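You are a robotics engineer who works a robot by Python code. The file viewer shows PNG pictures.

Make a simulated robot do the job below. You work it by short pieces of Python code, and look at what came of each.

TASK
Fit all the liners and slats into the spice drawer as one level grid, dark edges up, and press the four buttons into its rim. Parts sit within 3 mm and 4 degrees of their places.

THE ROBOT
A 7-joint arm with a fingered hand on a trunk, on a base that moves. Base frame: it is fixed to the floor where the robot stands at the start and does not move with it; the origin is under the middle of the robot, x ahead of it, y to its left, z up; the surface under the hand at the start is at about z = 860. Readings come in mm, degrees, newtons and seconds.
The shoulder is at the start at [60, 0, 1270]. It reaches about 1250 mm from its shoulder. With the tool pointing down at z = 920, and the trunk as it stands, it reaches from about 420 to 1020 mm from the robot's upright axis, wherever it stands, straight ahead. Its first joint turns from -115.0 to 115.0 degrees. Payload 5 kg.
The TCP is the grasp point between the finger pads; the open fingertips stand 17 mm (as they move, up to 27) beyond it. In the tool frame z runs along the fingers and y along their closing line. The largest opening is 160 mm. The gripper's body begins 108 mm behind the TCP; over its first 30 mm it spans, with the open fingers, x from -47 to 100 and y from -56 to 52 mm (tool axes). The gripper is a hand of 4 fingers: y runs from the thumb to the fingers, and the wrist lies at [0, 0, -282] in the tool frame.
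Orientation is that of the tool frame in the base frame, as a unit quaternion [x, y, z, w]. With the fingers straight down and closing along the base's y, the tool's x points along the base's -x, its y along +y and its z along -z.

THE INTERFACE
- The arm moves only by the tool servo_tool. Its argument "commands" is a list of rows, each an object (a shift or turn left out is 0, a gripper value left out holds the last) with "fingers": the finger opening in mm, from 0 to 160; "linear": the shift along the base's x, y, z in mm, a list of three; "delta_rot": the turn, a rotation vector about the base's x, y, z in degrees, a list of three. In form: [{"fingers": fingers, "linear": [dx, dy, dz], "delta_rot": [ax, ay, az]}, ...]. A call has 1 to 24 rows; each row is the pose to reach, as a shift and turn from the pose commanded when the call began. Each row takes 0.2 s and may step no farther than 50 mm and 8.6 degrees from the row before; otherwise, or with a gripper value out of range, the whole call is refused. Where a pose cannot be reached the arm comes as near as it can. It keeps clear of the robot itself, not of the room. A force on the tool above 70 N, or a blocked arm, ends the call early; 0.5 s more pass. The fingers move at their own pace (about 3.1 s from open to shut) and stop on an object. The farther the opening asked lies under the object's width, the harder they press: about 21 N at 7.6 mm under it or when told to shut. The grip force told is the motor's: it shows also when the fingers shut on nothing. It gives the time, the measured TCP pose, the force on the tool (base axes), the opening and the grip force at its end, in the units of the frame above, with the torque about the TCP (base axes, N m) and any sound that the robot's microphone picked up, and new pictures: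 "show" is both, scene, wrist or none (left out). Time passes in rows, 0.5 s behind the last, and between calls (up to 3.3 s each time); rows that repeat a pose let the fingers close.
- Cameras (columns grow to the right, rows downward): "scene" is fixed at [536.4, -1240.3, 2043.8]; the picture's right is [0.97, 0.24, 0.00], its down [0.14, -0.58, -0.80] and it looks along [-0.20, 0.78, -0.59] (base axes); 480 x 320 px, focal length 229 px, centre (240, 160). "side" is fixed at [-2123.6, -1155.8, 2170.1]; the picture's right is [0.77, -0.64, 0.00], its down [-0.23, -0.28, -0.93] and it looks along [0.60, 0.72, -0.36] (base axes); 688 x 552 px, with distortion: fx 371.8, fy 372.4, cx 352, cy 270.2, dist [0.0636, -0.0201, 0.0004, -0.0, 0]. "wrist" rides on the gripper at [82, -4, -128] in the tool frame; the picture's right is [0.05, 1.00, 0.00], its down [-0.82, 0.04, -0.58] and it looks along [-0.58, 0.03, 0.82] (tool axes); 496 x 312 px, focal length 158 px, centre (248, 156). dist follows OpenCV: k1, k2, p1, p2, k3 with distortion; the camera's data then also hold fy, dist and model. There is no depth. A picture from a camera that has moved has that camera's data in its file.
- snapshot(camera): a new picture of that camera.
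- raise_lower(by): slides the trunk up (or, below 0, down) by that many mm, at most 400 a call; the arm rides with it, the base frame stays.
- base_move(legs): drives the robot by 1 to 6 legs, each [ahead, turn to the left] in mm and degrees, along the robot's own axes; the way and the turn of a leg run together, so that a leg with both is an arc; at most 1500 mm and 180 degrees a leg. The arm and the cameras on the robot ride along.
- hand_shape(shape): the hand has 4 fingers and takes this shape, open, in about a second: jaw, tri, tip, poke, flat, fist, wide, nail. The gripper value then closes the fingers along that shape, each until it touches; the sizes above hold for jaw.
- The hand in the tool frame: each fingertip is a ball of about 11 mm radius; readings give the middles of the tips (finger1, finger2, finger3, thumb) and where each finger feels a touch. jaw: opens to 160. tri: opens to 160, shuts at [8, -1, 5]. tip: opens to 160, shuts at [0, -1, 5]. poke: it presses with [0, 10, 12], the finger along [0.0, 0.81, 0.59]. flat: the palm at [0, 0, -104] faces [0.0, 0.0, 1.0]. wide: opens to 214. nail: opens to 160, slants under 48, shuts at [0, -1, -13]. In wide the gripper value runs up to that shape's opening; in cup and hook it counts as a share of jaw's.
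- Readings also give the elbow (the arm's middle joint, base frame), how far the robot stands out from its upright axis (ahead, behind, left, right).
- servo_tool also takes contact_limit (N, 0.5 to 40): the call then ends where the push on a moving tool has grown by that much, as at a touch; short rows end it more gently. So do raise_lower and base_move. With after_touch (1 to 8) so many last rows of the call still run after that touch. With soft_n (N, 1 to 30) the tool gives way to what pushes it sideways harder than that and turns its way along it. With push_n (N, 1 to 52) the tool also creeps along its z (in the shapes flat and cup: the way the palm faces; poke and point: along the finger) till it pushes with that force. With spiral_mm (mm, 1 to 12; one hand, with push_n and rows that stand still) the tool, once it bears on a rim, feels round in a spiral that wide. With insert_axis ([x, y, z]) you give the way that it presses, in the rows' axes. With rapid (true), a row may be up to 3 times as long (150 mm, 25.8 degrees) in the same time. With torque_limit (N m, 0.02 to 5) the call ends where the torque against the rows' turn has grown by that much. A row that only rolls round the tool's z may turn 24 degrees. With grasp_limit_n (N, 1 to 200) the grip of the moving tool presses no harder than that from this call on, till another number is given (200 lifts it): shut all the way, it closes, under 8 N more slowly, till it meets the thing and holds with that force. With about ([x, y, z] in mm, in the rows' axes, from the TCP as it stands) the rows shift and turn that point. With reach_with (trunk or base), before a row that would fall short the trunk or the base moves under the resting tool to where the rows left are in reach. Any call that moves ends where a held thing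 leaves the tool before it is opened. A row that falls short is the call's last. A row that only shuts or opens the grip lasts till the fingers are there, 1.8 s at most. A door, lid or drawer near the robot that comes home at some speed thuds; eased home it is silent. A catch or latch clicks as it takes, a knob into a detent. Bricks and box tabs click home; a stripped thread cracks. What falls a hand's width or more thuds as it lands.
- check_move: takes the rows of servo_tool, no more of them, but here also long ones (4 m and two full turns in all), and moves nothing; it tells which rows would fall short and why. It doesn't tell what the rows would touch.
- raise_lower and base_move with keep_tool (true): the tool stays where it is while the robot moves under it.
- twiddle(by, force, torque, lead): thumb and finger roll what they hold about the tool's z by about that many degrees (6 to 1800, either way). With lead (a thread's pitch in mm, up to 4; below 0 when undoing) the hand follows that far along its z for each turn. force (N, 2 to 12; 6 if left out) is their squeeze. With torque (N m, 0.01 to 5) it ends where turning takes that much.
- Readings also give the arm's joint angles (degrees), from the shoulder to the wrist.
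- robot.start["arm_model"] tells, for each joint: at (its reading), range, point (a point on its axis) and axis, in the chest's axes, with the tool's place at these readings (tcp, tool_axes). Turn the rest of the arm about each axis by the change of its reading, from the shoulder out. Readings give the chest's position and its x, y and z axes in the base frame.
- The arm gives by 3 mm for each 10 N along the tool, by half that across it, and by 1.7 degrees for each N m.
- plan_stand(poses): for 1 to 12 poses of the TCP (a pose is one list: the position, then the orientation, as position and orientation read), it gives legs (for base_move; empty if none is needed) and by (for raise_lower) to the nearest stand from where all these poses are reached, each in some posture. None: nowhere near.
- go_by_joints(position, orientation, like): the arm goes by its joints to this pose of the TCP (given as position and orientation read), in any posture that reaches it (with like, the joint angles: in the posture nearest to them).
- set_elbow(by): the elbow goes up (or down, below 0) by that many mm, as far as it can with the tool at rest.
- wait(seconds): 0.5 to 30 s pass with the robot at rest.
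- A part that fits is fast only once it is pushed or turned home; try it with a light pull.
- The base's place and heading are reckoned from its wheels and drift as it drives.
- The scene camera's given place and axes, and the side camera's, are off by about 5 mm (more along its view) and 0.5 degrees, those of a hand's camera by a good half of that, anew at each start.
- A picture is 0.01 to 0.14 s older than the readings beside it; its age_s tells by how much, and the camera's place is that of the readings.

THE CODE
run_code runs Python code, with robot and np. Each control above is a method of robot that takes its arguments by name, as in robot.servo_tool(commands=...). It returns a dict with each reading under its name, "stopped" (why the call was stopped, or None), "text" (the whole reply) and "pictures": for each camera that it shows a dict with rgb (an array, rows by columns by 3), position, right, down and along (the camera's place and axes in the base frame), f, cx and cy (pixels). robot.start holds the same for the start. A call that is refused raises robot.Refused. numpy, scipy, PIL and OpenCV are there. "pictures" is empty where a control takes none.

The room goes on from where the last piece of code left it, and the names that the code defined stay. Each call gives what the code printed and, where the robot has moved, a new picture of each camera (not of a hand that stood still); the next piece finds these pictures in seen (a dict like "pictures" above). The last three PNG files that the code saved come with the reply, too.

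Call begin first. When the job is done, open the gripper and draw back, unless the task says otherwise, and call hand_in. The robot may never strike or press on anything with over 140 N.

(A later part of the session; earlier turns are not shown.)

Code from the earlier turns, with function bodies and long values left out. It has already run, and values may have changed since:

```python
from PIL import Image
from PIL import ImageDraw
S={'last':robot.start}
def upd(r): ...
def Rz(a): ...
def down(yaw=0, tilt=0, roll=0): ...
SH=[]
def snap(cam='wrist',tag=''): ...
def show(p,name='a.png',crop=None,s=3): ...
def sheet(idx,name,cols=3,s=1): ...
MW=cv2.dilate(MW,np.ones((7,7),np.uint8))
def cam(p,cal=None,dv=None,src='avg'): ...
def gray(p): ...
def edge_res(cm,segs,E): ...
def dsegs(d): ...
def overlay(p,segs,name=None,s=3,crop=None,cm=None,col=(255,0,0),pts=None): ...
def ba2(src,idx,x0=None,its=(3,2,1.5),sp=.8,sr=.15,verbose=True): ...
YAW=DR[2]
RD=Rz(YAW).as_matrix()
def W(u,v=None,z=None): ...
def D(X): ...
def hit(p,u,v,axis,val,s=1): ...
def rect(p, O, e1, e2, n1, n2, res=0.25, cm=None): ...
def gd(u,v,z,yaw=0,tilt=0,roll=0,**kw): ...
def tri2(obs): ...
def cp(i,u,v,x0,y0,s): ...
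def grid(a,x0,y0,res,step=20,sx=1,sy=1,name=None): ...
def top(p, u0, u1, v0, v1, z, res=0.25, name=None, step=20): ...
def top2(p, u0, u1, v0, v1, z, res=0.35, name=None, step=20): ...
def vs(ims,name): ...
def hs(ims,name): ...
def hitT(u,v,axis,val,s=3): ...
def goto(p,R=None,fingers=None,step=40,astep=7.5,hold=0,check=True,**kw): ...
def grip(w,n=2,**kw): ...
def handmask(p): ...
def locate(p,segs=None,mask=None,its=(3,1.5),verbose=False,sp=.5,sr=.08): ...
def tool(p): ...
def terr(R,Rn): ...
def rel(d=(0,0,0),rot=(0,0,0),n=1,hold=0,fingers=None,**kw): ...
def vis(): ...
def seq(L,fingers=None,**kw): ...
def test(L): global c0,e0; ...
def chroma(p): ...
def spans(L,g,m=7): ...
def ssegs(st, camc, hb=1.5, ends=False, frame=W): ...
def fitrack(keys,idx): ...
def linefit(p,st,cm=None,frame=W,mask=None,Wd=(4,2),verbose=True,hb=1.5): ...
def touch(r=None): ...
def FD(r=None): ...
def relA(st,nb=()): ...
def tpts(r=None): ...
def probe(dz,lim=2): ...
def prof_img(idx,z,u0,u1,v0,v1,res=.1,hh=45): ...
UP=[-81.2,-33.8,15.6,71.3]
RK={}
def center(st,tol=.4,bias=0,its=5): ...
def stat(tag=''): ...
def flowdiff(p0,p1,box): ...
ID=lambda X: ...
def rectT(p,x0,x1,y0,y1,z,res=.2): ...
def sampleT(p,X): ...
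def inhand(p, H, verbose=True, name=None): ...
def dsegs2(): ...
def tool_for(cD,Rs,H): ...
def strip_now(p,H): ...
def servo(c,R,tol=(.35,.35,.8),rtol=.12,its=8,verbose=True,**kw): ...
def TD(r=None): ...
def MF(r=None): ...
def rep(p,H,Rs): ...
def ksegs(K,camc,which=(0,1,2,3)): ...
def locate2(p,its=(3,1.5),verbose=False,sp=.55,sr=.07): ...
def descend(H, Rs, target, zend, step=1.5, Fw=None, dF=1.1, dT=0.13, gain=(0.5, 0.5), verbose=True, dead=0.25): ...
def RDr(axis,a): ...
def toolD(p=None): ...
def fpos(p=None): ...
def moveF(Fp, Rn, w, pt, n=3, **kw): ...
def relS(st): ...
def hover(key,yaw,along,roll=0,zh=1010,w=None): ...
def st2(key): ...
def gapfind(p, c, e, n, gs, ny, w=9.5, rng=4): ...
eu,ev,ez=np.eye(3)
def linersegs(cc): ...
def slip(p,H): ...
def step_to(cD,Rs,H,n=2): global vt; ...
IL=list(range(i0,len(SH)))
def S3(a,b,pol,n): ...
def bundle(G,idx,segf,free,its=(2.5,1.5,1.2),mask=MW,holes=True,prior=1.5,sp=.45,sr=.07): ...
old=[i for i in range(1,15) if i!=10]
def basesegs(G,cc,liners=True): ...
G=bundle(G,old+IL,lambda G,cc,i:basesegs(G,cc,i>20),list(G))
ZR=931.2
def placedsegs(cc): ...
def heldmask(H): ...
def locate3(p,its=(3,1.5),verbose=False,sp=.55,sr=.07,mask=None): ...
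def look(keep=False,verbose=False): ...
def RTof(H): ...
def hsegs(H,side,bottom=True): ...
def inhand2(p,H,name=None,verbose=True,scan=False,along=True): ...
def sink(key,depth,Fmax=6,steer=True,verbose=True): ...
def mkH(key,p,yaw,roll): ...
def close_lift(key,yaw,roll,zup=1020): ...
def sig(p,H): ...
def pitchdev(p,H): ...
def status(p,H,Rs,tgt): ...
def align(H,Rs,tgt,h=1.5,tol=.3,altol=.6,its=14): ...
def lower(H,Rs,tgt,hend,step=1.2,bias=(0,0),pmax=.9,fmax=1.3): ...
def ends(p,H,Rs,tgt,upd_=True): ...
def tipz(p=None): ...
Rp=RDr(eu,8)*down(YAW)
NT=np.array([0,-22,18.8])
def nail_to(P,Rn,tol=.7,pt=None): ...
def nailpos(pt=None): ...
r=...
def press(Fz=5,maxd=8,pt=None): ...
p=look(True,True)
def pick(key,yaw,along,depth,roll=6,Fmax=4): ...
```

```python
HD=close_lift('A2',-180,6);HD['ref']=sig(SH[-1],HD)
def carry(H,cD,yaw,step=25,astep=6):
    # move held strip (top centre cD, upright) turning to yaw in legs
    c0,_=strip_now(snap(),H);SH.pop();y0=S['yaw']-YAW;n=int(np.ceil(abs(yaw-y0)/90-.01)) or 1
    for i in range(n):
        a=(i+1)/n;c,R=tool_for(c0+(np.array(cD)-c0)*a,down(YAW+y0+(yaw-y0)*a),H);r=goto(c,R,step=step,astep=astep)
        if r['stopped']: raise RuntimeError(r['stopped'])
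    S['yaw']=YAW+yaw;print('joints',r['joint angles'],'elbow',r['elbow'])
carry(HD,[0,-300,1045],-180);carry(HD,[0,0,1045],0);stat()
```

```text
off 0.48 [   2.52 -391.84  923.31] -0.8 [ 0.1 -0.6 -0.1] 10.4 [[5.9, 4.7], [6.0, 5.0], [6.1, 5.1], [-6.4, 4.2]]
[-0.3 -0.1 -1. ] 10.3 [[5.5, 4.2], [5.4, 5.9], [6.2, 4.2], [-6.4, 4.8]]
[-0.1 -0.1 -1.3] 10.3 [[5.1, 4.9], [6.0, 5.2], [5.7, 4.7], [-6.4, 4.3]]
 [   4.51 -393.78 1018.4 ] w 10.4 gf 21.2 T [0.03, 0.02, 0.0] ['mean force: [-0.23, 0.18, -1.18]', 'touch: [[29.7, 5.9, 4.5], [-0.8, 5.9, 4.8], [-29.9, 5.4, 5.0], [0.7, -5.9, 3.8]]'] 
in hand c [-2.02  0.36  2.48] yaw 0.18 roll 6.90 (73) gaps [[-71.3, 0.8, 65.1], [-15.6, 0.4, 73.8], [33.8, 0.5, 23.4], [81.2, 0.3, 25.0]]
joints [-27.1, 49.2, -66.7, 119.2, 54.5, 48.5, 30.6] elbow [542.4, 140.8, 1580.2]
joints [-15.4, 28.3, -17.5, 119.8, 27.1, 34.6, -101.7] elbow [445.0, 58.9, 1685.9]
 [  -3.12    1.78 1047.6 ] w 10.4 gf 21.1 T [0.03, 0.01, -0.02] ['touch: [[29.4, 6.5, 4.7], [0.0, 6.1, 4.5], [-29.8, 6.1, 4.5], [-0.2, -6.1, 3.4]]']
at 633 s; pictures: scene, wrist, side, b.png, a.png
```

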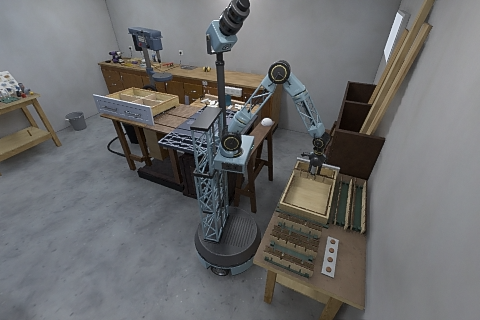

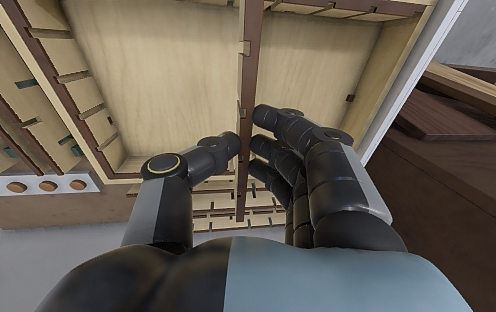

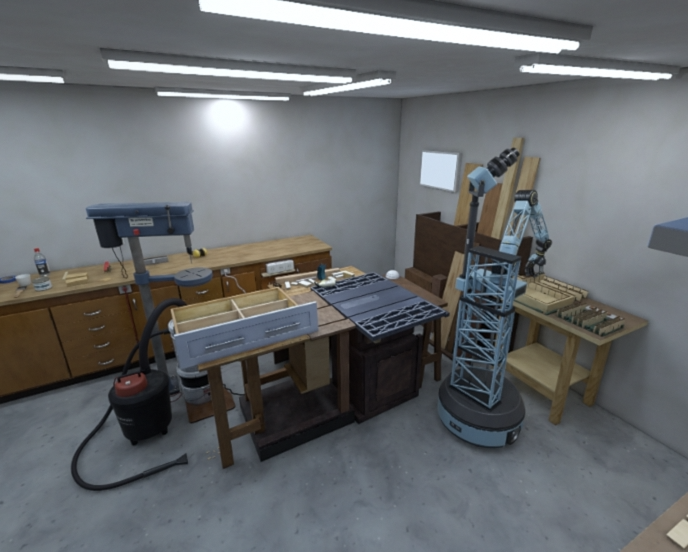

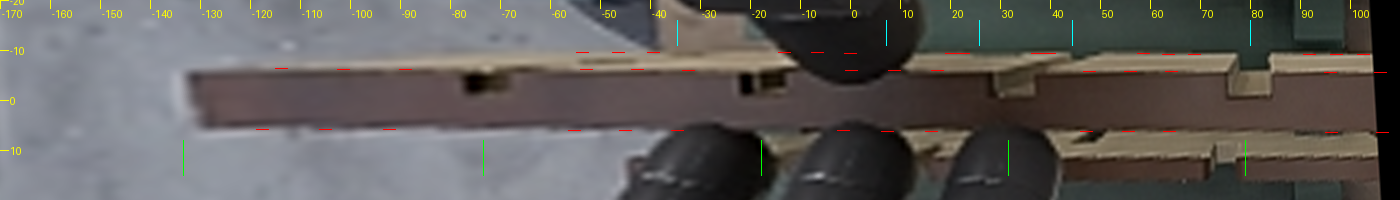

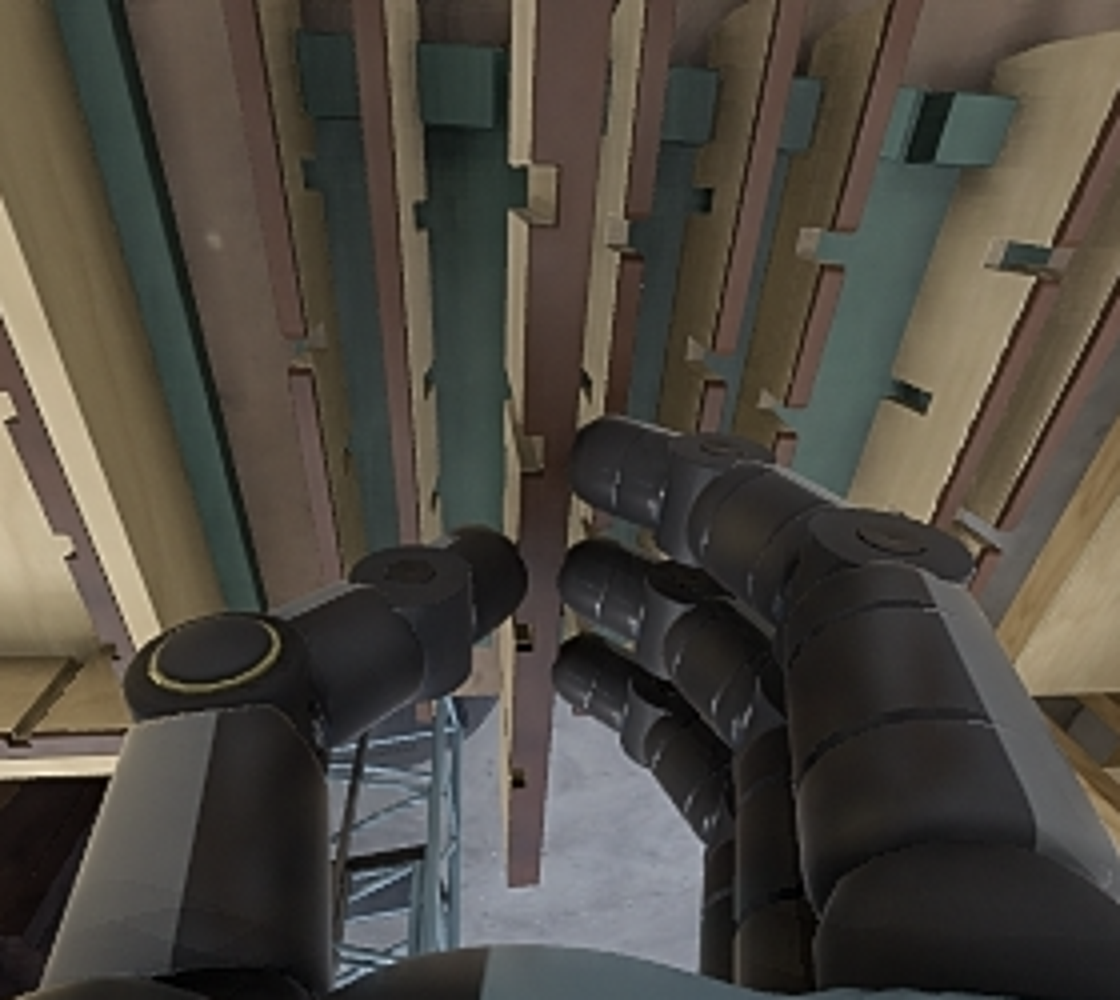

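```python
_bs=basesegs
G.update(pi=251.8,po=269.5,pz=953.3)
def basesegs(G,cc,liners=True):
    o,o2=_bs(G,cc,liners)
    o.append(S3([-155,G['po'],G['pz']],[155,G['po'],G['pz']],1,-ev))
    if cc[1]<235: o.append(S3([-155,G['pi'],G['pz']],[155,G['pi'],G['pz']],1,ev))
    return o,o2
G=bundle(G,[i for i in old+IL],lambda G,cc,i:basesegs(G,cc,i>20),['pi','po','pz'],its=(2.5,1.3))
HD['c'][0]+=.35
Rs=down(YAW);tgt=(.15,233.4)
c,R=tool_for([tgt[0],228,1025],Rs,HD);goto(c,R,step=20)
c,R=tool_for([*tgt,ZR+60+12],Rs,HD);goto(c,R,step=10,hold=3)
p,ok=align(HD,Rs,tgt,h=2.,tol=.33);locate3(p,verbose=True);b=basesegs(G,D(cam(p)[1]));overlay(p,b[0]+b[1],'a.png');inhand2(p,HD,'b.png');print(ok)
```

```text
mad 0.108 dv mean [-0.09  0.02  0.01  0.01  0.02  0.01] sd [0.27 0.31 0.44 0.03 0.03 0.05]
{'pi': 252.25, 'po': 270.14, 'pz': 951.55}
lat -0.35  1.17 al  1.00 h  12.0  10.4 | top 1002.4 rot [-1.6   0.36 -0.33] | F  0.1  0.1 up -0.1 Tp -0.03 Ty  0.03 | pit -0.2(0.7) yaw 0.19 roll 5.2(23)
lat  1.57  0.87 al -0.54 h   3.6   4.5 | top 995.3 rot [-0.52 -0.19  0.15] | F  0.1 -0.3 up -0.2 Tp -0.01 Ty  0.02 | pit -0.2(0.7) yaw 0.12 roll 4.9(22)
lat  0.47  0.34 al  1.09 h   2.8   2.6 | top 993.9 rot [0.08 0.04 0.03] | F  0.3 -0.2 up -0.6 Tp -0.02 Ty  0.02 | pit -0.2(0.7) yaw 0.04 roll 4.8(23)
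lat  0.16 -0.45 al  0.59 h   2.6   2.3 | top 993.6 rot [0.04 0.05 0.13] | F -0.1 -0.0 up  0.2 Tp -0.01 Ty  0.00 | pit -0.2(0.7) yaw 0.06 roll 4.7(21)
lat -0.89 -1.14 al -0.18 h   2.3   2.1 | top 993.4 rot [0.5  0.06 0.05] | F  0.2  0.1 up  0.1 Tp -0.03 Ty -0.04 | pit -0.6(0.6) yaw 0.02 roll 5.2(20)
lat  0.37 -0.12 al -1.39 h   1.2   2.1 | top 992.8 rot [ 0.07 -0.18  0.11] | F -0.2  0.0 up  0.3 Tp  0.01 Ty  0.01 | pit -0.6(0.6) yaw 0.03 roll 5.4(23)
lat  0.01 -0.21 al -0.09 h   2.3   3.0 | top 993.9 rot [ 0.07 -0.13  0.05] | F  0.2  0.2 up  0.2 Tp -0.05 Ty  0.00 | pit -0.6(0.7) yaw -0.02 roll 5.4(27)
locate n 139 0 0 dv [-0.37  0.17  0.18  0.    0.05  0.06] sd [0.62 0.23 0.5  0.05 0.08 0.06] mad 0.16
in hand c [-1.67 -0.2   2.48] yaw -0.02 roll 5.40 (27) gaps [[-71.3, -0.4, 42.0], [-15.6, -1.4, 7.8], [33.8, -0.1, 20.1], [81.2, 0.9, 52.6]]
True
at 644 s; pictures: scene, wrist, side, a.png, b.png
```

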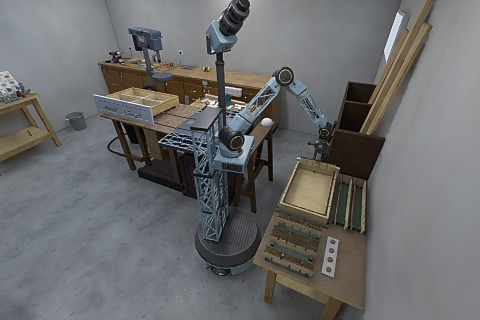

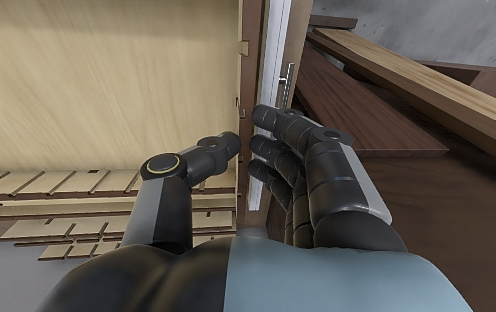

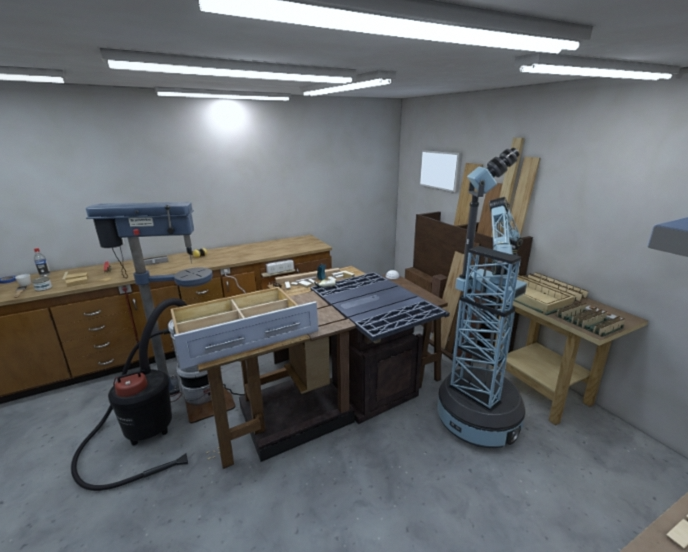

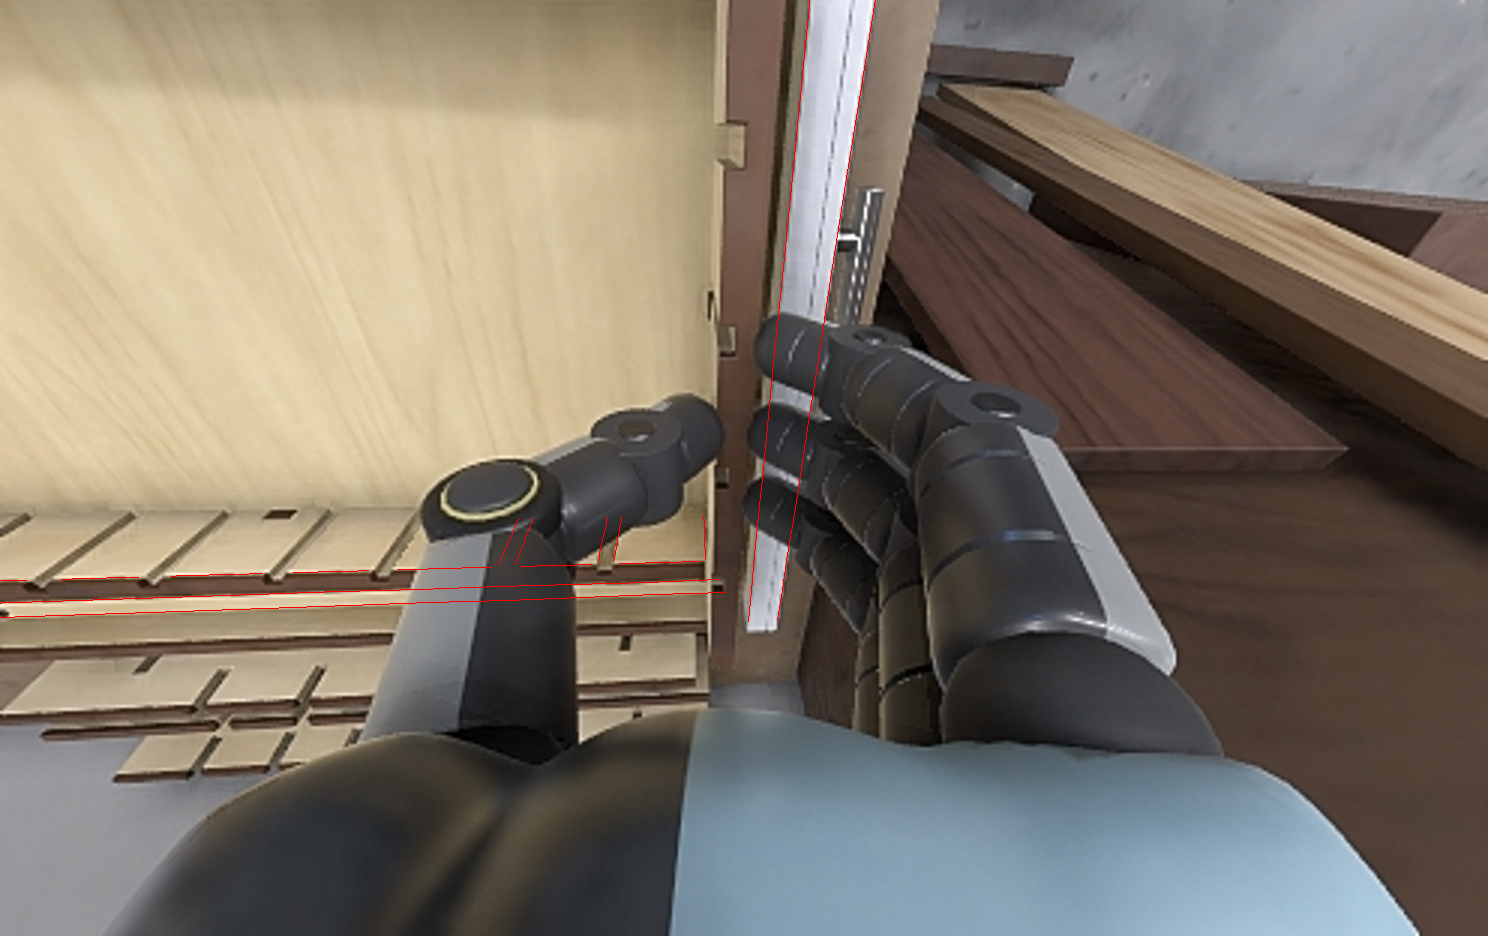

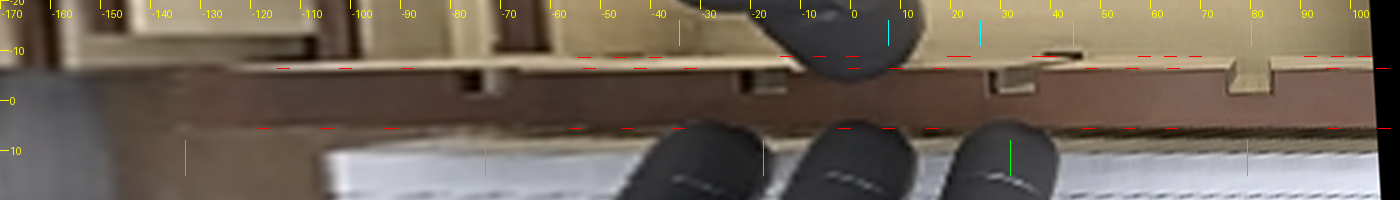

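```python
import matplotlib
matplotlib.use('Agg')
import matplotlib.pyplot as plt
def xprof(p,H,x0,x1,y0=-16,y1=12):
    xs=np.arange(x0,x1,.5);ys=np.arange(y0,y1,.1)
    X=np.stack(np.broadcast_arrays(xs[:,None],ys[None,:]+np.tan(np.radians(H['yaw']))*(xs[:,None]-H['c'][0]),H['c'][2]),-1)
    return ys,np.nanmean(sampleT(p,X),0)
pr=[q for q in SH if q['tag']=='heldA2'][-1]
fig,ax=plt.subplots(2,1,figsize=(13,8))
for a,q in zip(ax,(pr,p)):
    for x0,x1 in ((48,72),(87,102)):
        ys,c=xprof(q,HD,x0,x1);a.plot(ys,c.mean(1));a.plot(ys,c[:,2],':')
    a.grid();a.set_xticks(np.arange(-16,13))
plt.savefig('a.png');plt.close();show(p,'b.png',(215,0,285,130),9)
```

```text
Traceback (most recent call last):
  File "code73", line 2, in <module>
    import matplotlib
ModuleNotFoundError: No module named 'matplotlib'
at 644 s; pictures: none, as the robot has not moved
```

```python
def xprof(p,H,x0,x1,y0=-16,y1=12):
    xs=np.arange(x0,x1,.5);ys=np.arange(y0,y1,.1)
    X=np.stack(np.broadcast_arrays(xs[:,None],ys[None,:]+np.tan(np.radians(H['yaw']))*(xs[:,None]-H['c'][0]),H['c'][2]),-1)
    return ys,np.nanmean(sampleT(p,X),0)
def plotp(q,H,rs=((48,72),(87,102))):
    im=Image.new('RGB',(1120,330),'white');dr=ImageDraw.Draw(im)
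    for k in range(-16,12): dr.line([(k+16)*40,0,(k+16)*40,280],fill=(220,220,220));dr.text(((k+16)*40+2,2),str(k),fill=0)
    for j,(x0,x1) in enumerate(rs):
        ys,c=xprof(q,H,x0,x1);col=[(200,0,0),(0,0,200),(0,150,0)][j]
        dr.line([((y+16)*40,280-v*1.1) for y,v in zip(ys,c.mean(1))],fill=col)
        im.paste(Image.fromarray(c[None].astype(np.uint8)).resize((1120,25)),(0,280+25*j))
    return im
pr=[q for q in SH if q['tag']=='heldA2'][-1]
vs([plotp(pr,HD),plotp(p,HD)],'a.png');show(p,'b.png',(215,0,285,130),8)
```

```text
at 644 s; pictures: a.png, b.png
```

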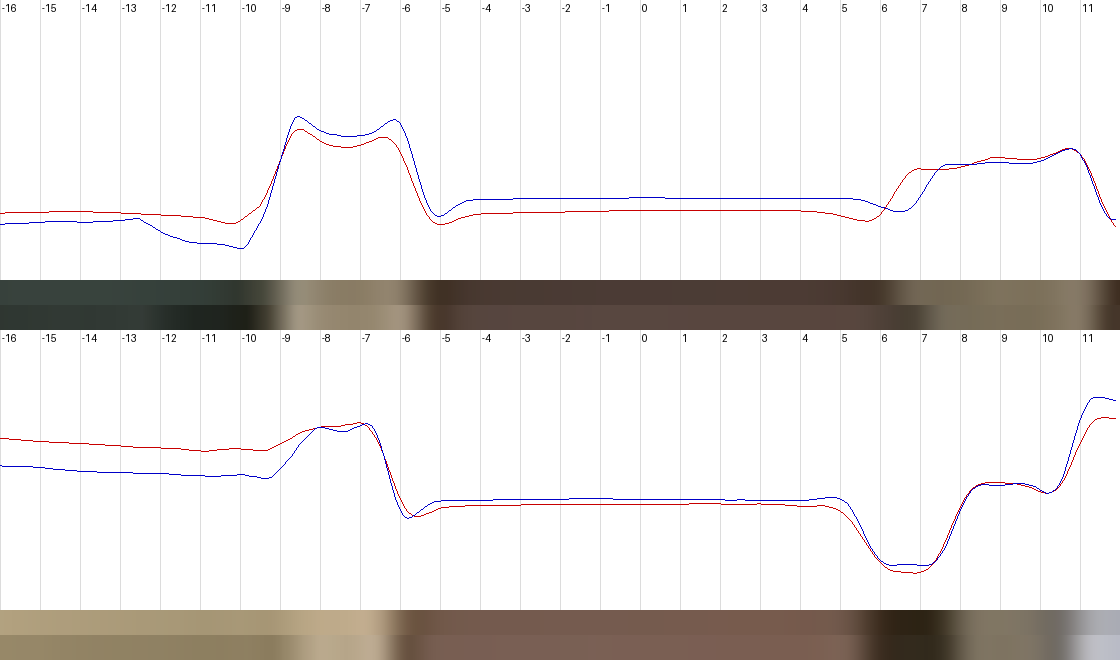

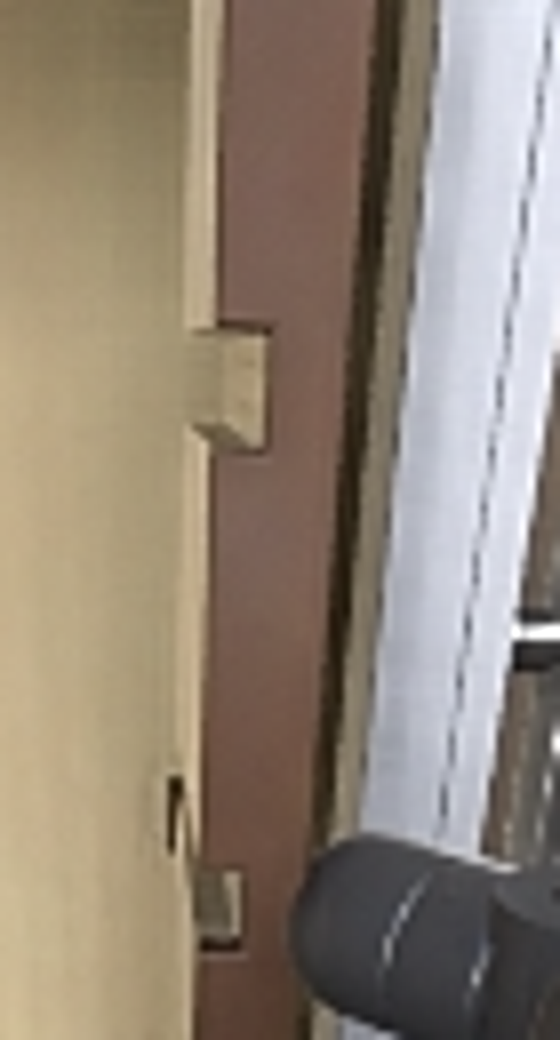

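```python
p,ok=lower(HD,Rs,tgt,-6)
def fingz(p=None):
    c,R=toolD(p);w=S['last']['grip_width'];return min((c+R@[x,w/2+11,17.8])[2] for x in (-30,0,30))
if ok:
    e,_,_=ends(p,HD,Rs,tgt);hend=e[:,2].mean()-(fingz(p)-953.8);print(hend)
    p,ok=lower(HD,Rs,tgt,hend,step=3.5,pmax=1.5,fmax=2.5);print(fingz(p))
```

```text
lat  0.01 -0.22 al -0.09 h   2.3   3.0 | top 993.9 rot [ 0.07 -0.13  0.05] | F  0.2  0.2 up  0.2 Tp -0.05 Ty  0.00 | pit -0.6(0.7) yaw -0.02 roll 5.4(27)
lat -0.10 -0.20 al  0.90 h   1.7   2.5 | top 993.3 rot [ 0.07 -0.17  0.02] | F -0.3  0.0 up  0.1 Tp  0.01 Ty -0.01 | pit -0.6(0.7) yaw -0.03 roll 5.4(25)
lat -0.51 -0.65 al  0.29 h   0.6   1.3 | top 992.1 rot [ 0.05 -0.16  0.03] | F  0.2 -0.1 up -0.3 Tp  0.00 Ty -0.02 | pit -0.6(0.7) yaw -0.04 roll 5.4(24)
lat -0.73 -1.06 al  0.01 h  -0.2   0.4 | top 991.3 rot [ 0.04 -0.13  0.07] | F  0.3 -0.2 up  0.2 Tp -0.06 Ty  0.01 | pit -0.6(0.6) yaw -0.01 roll 5.4(23)
lat  0.18  0.09 al  0.02 h  -1.9  -1.2 | top 989.7 rot [ 0.53 -0.17  0.02] | F -0.1  0.0 up  0.3 Tp -0.01 Ty  0.01 | pit -0.6(0.6) yaw -0.08 roll 5.8(27)
lat  0.48  0.51 al -0.81 h  -4.5  -3.4 | top 987.2 rot [ 0.64 -0.22 -0.01] | F  0.2 -0.4 up  0.4 Tp  0.04 Ty -0.01 | pit -0.6(0.7) yaw -0.07 roll 5.9(26)
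lat  0.26  0.05 al -0.72 h  -5.3  -4.7 | top 986.2 rot [ 0.24 -0.14  0.05] | F  0.6  0.1 up  0.3 Tp  0.02 Ty  0.00 | pit -0.6(0.7) yaw -0.03 roll 5.6(23)
lat  0.24  0.26 al -0.71 h  -5.8  -5.1 | top 985.7 rot [ 0.36 -0.14 -0.  ] | F  0.1 -0.4 up -0.0 Tp -0.01 Ty  0.00 | pit -0.6(0.7) yaw -0.07 roll 5.7(28)
lat  0.24  0.31 al  0.50 h  -6.0  -5.3 | top 985.5 rot [-0.05 -0.15 -0.01] | F -0.2 -0.1 up  0.2 Tp -0.01 Ty  0.04 | pit -0.4(0.6) yaw -0.08 roll 5.3(27)
-23.59690064824497
lat  0.23  0.31 al  0.50 h  -6.0  -5.3 | top 985.5 rot [-0.05 -0.15 -0.02] | F -0.2 -0.1 up  0.2 Tp -0.01 Ty  0.04 | pit -0.2(0.6) yaw -0.08 roll 5.3(27)
lat -0.65  0.24 al -0.44 h  -9.6  -8.8 | top 982.0 rot [-0.17 -0.17 -0.19] | F -0.0 -0.3 up -0.2 Tp -0.01 Ty  0.05 | pit 0.0(0.6) yaw 0.07 roll 5.1(28)
lat -0.60  0.40 al -0.12 h -13.0 -12.3 | top 978.5 rot [-0.15 -0.17 -0.22] | F  0.1 -0.6 up  0.2 Tp -0.01 Ty  0.04 | pit 0.2(0.6) yaw 0.06 roll 5.1(29)
lat -0.48  0.44 al  0.11 h -16.4 -15.7 | top 975.2 rot [-0.14 -0.16 -0.2 ] | F -0.4 -0.5 up -0.1 Tp -0.01 Ty  0.04 | pit 0.0(0.6) yaw 0.11 roll 5.1(33)
lat -0.37  0.69 al  0.28 h -20.4 -19.6 | top 971.2 rot [-0.17 -0.19 -0.23] | F -0.7 -0.2 up -0.0 Tp  0.01 Ty  0.05 | pit 0.0(0.6) yaw 0.08 roll 5.1(35)
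lat -0.68  0.71 al -0.04 h -24.2 -23.4 | top 967.4 rot [-0.3  -0.18 -0.3 ] | F -0.0 -0.3 up -0.1 Tp -0.01 Ty  0.06 | pit -0.2(0.6) yaw 0.03 roll 5.0(28)
953.5588244975493
at 657 s; pictures: scene, wrist, side
```

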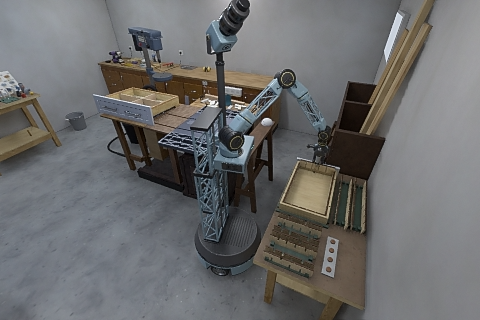

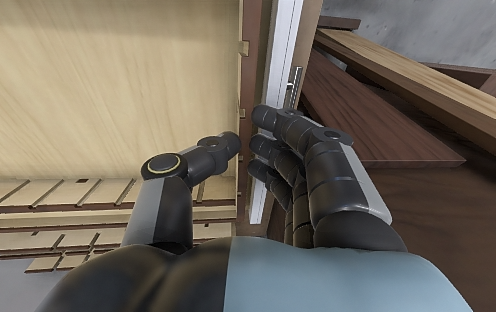

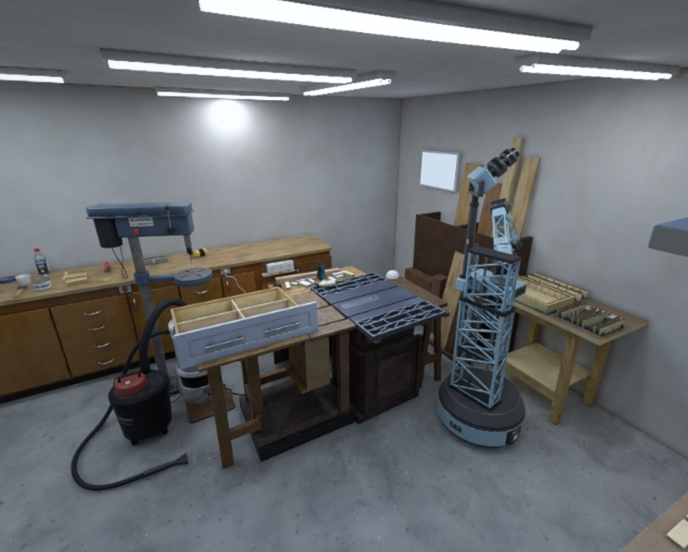

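```python
r=grip(20,3);print(touch(),r['stopped']);S['H']=None
rel((0,-20,40),n=3);gd(0,160,1010,45,0);gd(0,150,990,90,-5,hold=2);grip(100);p=snap();locate3(p,mask=MW,verbose=True);show(p,'a.png');print(S['last']['joint angles'])
a=rect(p,[-145,227.7,950],[1,0,0],[0,0,-1],290,85,.2);grid(a,-145,950,.2,10,1,-1,'b.png')
```

```text
['mean force: [-0.04, 0.15, -0.18]'] None
locate n 231 92 2 dv [-0.25 -0.93  0.42 -0.07  0.07 -0.02] sd [0.29 0.18 0.08 0.05 0.06 0.02] mad 0.12
[-17.1, 36.4, -2.2, 112.2, 11.9, 29.6, -163.6]
at 665 s; pictures: scene, wrist, side, a.png, b.png
```

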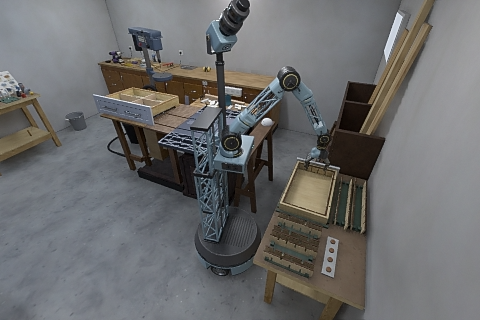

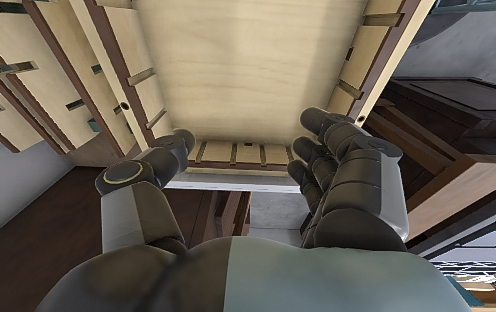

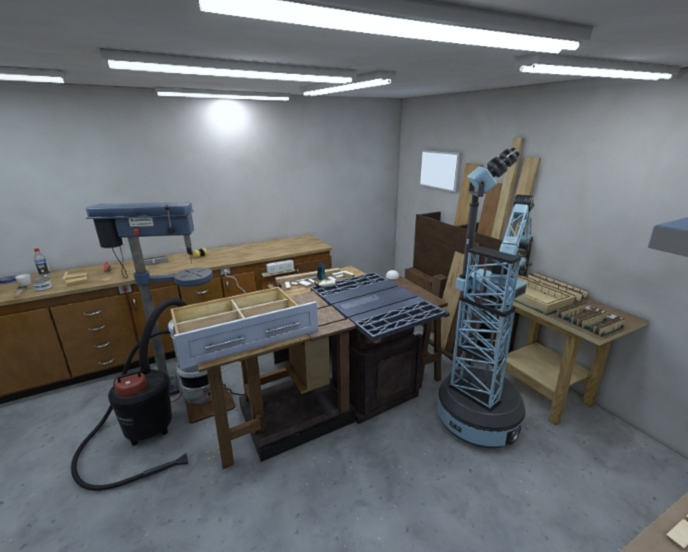

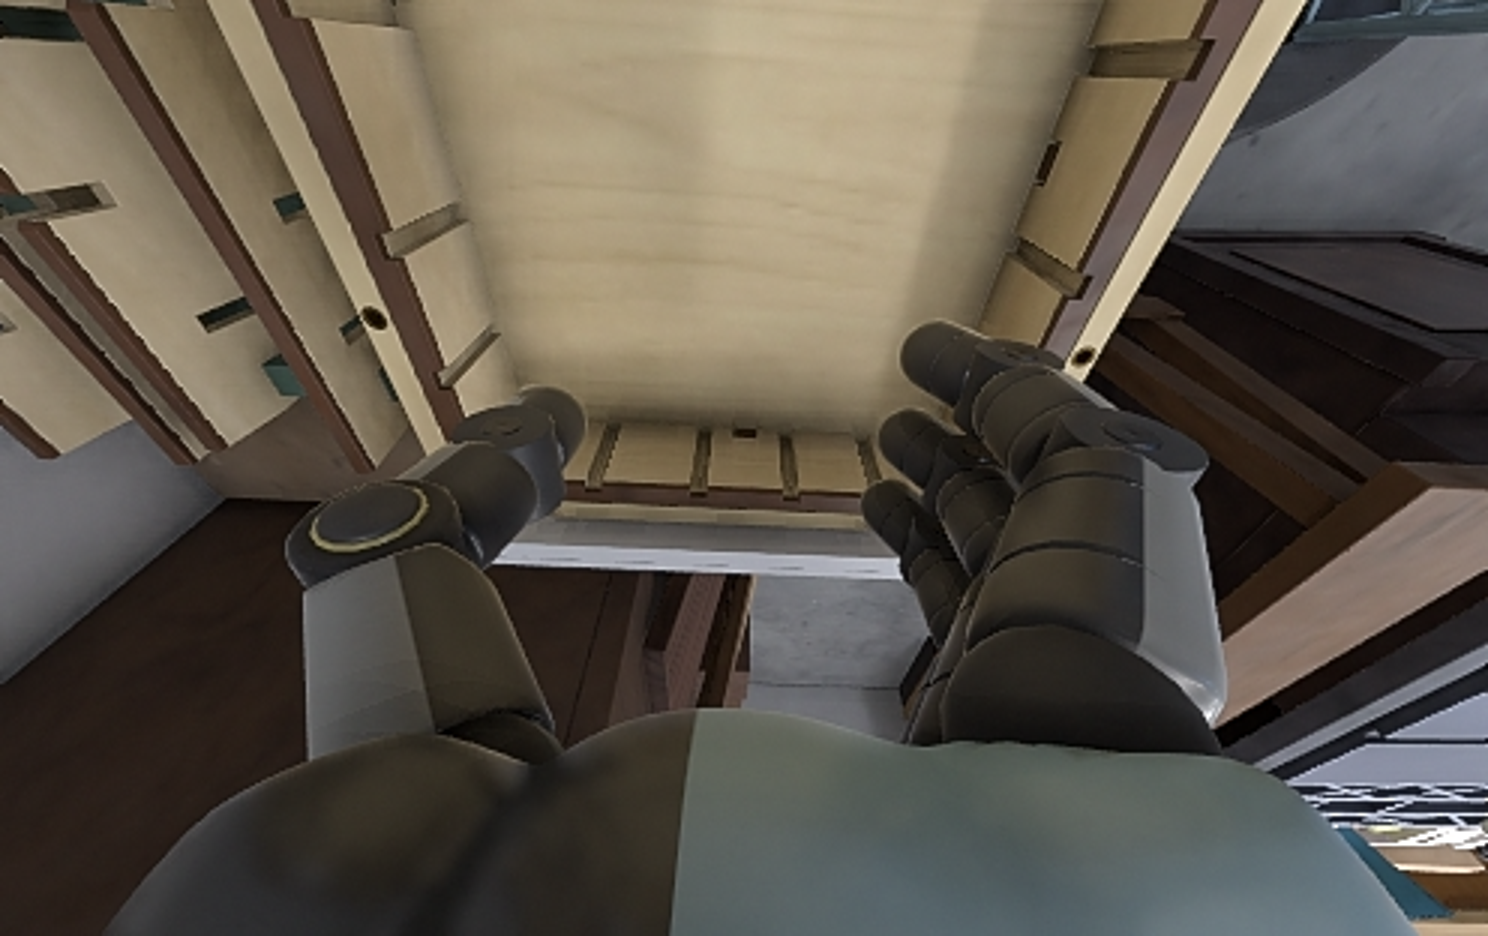

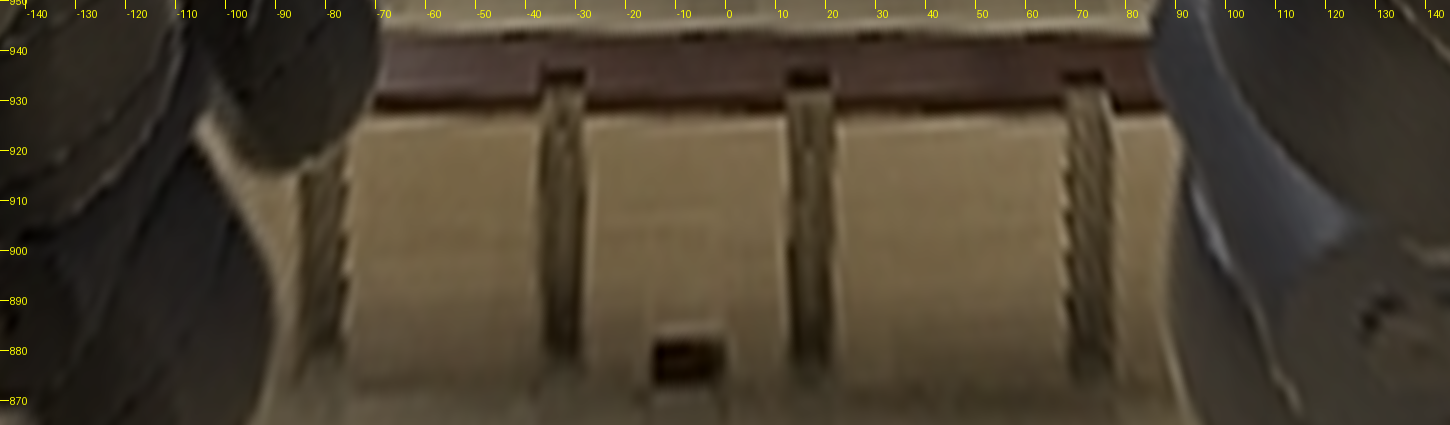

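```python
gd(0,100,1060,45,0);gd(0,0,1060,0,0);upd(robot.set_elbow(by=100));S['eb']=0;print(S['last']['joint angles'])
upd(robot.hand_shape(shape='wide'));grip(214)
i0=len(SH)
for u,v,z,yaw,tilt in [(-50,120,1020,0,25),(60,120,1020,0,25),(60,-130,990,0,25),(-50,-130,990,0,25),(-20,-130,990,-90,15),(20,-180,990,-90,25),(20,80,1000,-90,30),(-20,130,1000,-90,30)]:
    if yaw!=round(S['yaw']-YAW): gd(0,v,1060,round(S['yaw']-YAW),10);gd(0,v,1060,yaw,10)
    r=gd(u,v,z,yaw,tilt,hold=2);p=snap(tag='L2');print(len(SH)-1,r['joint angles'][6],end='; ')
IL2=list(range(i0,len(SH)))
gd(0,0,1060,-90,0)
G.update(vs=-227.6,vn=227.9,os=0.,on=1.,**{'p%d'%j:UP[j] for j in range(4)})
_bs2=basesegs
def basesegs(G,cc,liners=True,short=True):
    o,o2=_bs2(G,cc,liners)
    if not(liners and short): return o,o2
    for v,n,of in ((G['vs'],1,G['os']),(G['vn'],-1,G['on'])):
        q=[G['p%d'%j]+of for j in range(4)];dist=cc[1]*n+228
        if n<0 and cc[1]>330: continue
        zz=G['zl']-(G['hb'] if dist>0 else 0);pts=[-122]+[x for g in q for x in (g-8,g+8)]+[122]
        for x0,x1 in zip(pts[::2],pts[1::2]): o.append(S3([x0,v,zz],[x1,v,zz],1,n*ev))
        if 45<dist<330:
            for u,sg,u0 in [(g+s*G['gw']/2,s,g0) for g,g0 in zip(q,(-81,-34,16,71)) for s in (-1,1)]:
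                if abs(u0-cc[0])<140: o2.append(S3([u,v,888],[u,v,925],1,sg*eu))
    return o,o2
fr=['un','uf','of','vs','vn','on','p0','p1','p2','p3']+['q%d'%j for j in range(7)]
Gold=dict(G);G=bundle(G,IL2,lambda G,cc,i:basesegs(G,cc),fr)
print({k:round(G[k]-Gold[k],2) for k in fr});sheet(IL2,'a.png',3,1)
```

```text
[-20.5, 28.1, -20.3, 118.1, 15.9, 36.2, -89.7]
92 -81.0; 93 -82.0; 94 -100.1; 95 -101.2; 96 -52.4; 97 -60.5; 98 -47.6; 99 -48.2; mad 0.104 dv mean [-0.04 -0.07  0.1   0.01  0.01  0.04] sd [0.44 0.56 0.47 0.04 0.02 0.03]
{'un': -127.85, 'uf': 128.21, 'of': 0.28, 'vs': -227.21, 'vn': 227.75, 'on': 0.22, 'p0': -81.14, 'p1': -33.17, 'p2': 16.7, 'p3': 72.7, 'q0': -175.74, 'q1': -119.81, 'q2': -67.86, 'q3': -7.9, 'q4': 46.08, 'q5': 112.07, 'q6': 167.88}
{'un': np.float64(-0.02), 'uf': np.float64(-0.19), 'of': np.float64(-0.01), 'vs': np.float64(0.39), 'vn': np.float64(-0.15), 'on': np.float64(-0.78), 'p0': np.float64(0.06), 'p1': np.float64(0.63), 'p2': np.float64(1.1), 'p3': np.float64(1.4), 'q0': np.float64(-0.06), 'q1': np.float64(-0.01), 'q2': np.float64(-0.0), 'q3': np.float64(-0.03), 'q4': np.float64(-0.07), 'q5': np.float64(0.05), 'q6': np.float64(-0.15)}
at 686 s; pictures: scene, wrist, side, a.png
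```

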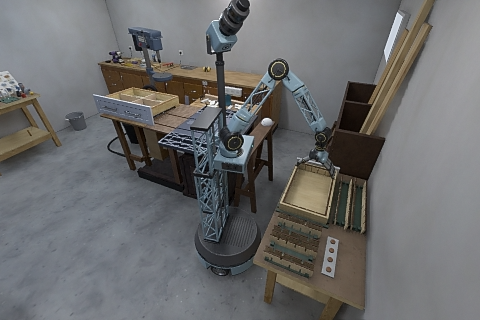

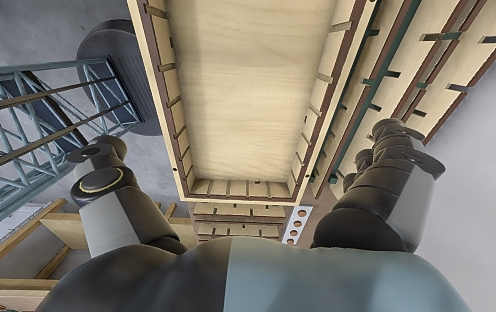

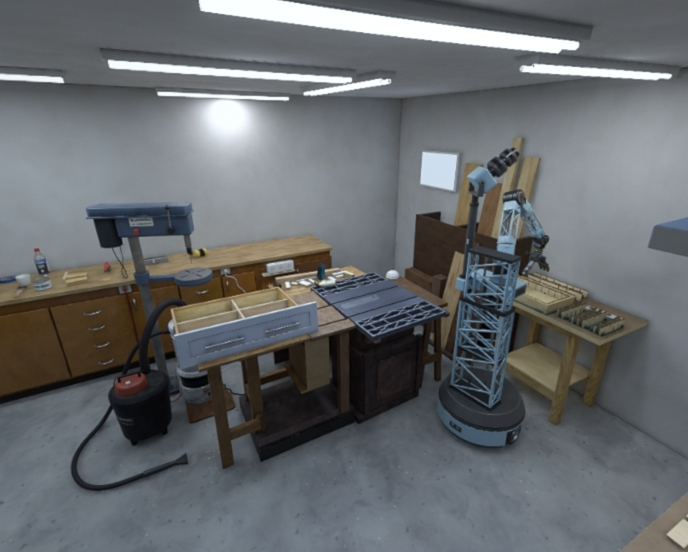

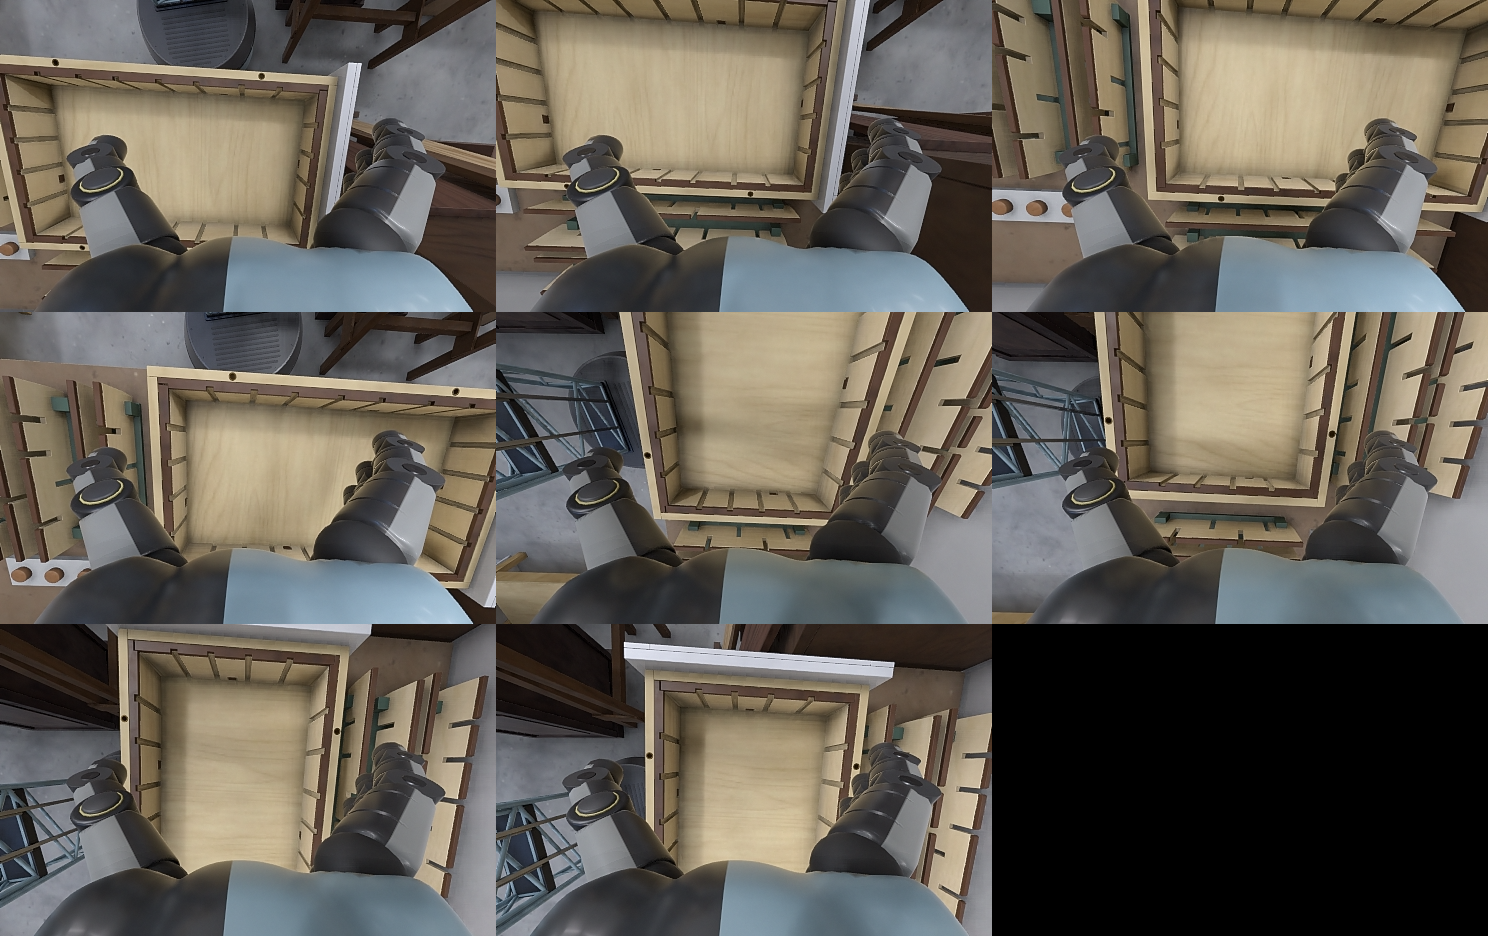

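```python
UP=[-81.7,-33.8,16.1,72.1];ZT=925.4
tops={0:[-UP[3],-UP[1]],1:[],3:[UP[0],UP[1],UP[3]],4:[-UP[1]],5:UP,7:[UP[0],UP[1],UP[3]],8:[UP[1]]}
for i,g in tops.items(): RK['A%d'%i].update(g=(g,g),L=131.7);RK['A%d'%i]['c'][2]=ZT
for k,fl in dict(A0=-1,A1=1,A3=1,A4=-1,A5=1,A7=1,A8=1).items(): RK[k]['all']=[fl*x for x in UP]
VQ=[G['q%d'%j]+G['of']/2 for j in range(7)];UC=[G['p%d'%j]+G['on']/2 for j in range(4)]
for i in (0,2,3,5): RK['B%d'%i]['c'][2]=ZT;RK['B%d'%i]['L']=231.7
gd(0,-200,1060,-45,0);gd(0,-400,1040,0,0);upd(robot.hand_shape(shape='jaw'));grip(30)
c=pick('A5',0,5.5,3.5)
HD=close_lift('A5',0,6);HD['ref']=sig(SH[-1],HD)
```

```text
centred off 3.61 [   6.7  -495.53  946.94] line [ 0.28  2.07 -0.37]
ori err [-0.15  0.19  0.16] along [-0.7 -0.  -0. ]
centred off 0.22 [   6.74 -498.65  938.9 ] line [ 0.58  1.91 -0.5 ]
off -0.01 [   5.73 -497.78  922.23] 1.9 [-0.5 -0.7  0.4] 10.7 [None, [33.5, 5.1], None, None]
off -0.96 [   5.7  -497.68  921.94] 2.9 [ 0.  -0.1  0.2] 7.7 [[3.9, 5.1], [3.9, 3.8], [2.9, 3.5], [-3.9, 4.8]]
off -1.10 [   5.69 -497.84  921.7 ] 2.9 [-0.1 -0.4 -0. ] 6.7 [[4.2, 3.6], [5.7, 4.5], [3.8, 4.3], [-3.6, 4.7]]
[-0.1 -0.8 -0.8] 6.7 [[4.4, 4.3], [4.7, 4.5], [3.7, 3.4], [-3.3, 5.6]]
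[-0.1 -0.4 -0.6] 6.7 [[5.2, 3.4], [4.5, 3.9], [3.8, 3.8], [-4.4, 5.1]]
 [   7.01 -497.47 1021.4 ] w 6.7 gf 20.7 T [0.01, -0.04, 0.03] ['mean force: [0.27, -0.05, -0.56]', 'touch: [[30.1, 4.1, 5.1], [0.6, 3.9, 4.7], [-29.7, 3.7, 3.9], [-0.4, -4.0, 3.7]]'] 
in hand c [5.2  1.07 1.12] yaw 0.42 roll 9.00 (49) gaps [[81.7, 0.2, 31.6], [33.8, 1.6, 33.0], [-16.1, 0.4, 9.5], [-72.1, 1.3, 23.3]]
at 719 s; pictures: scene, wrist, side, b.png, a.png
```

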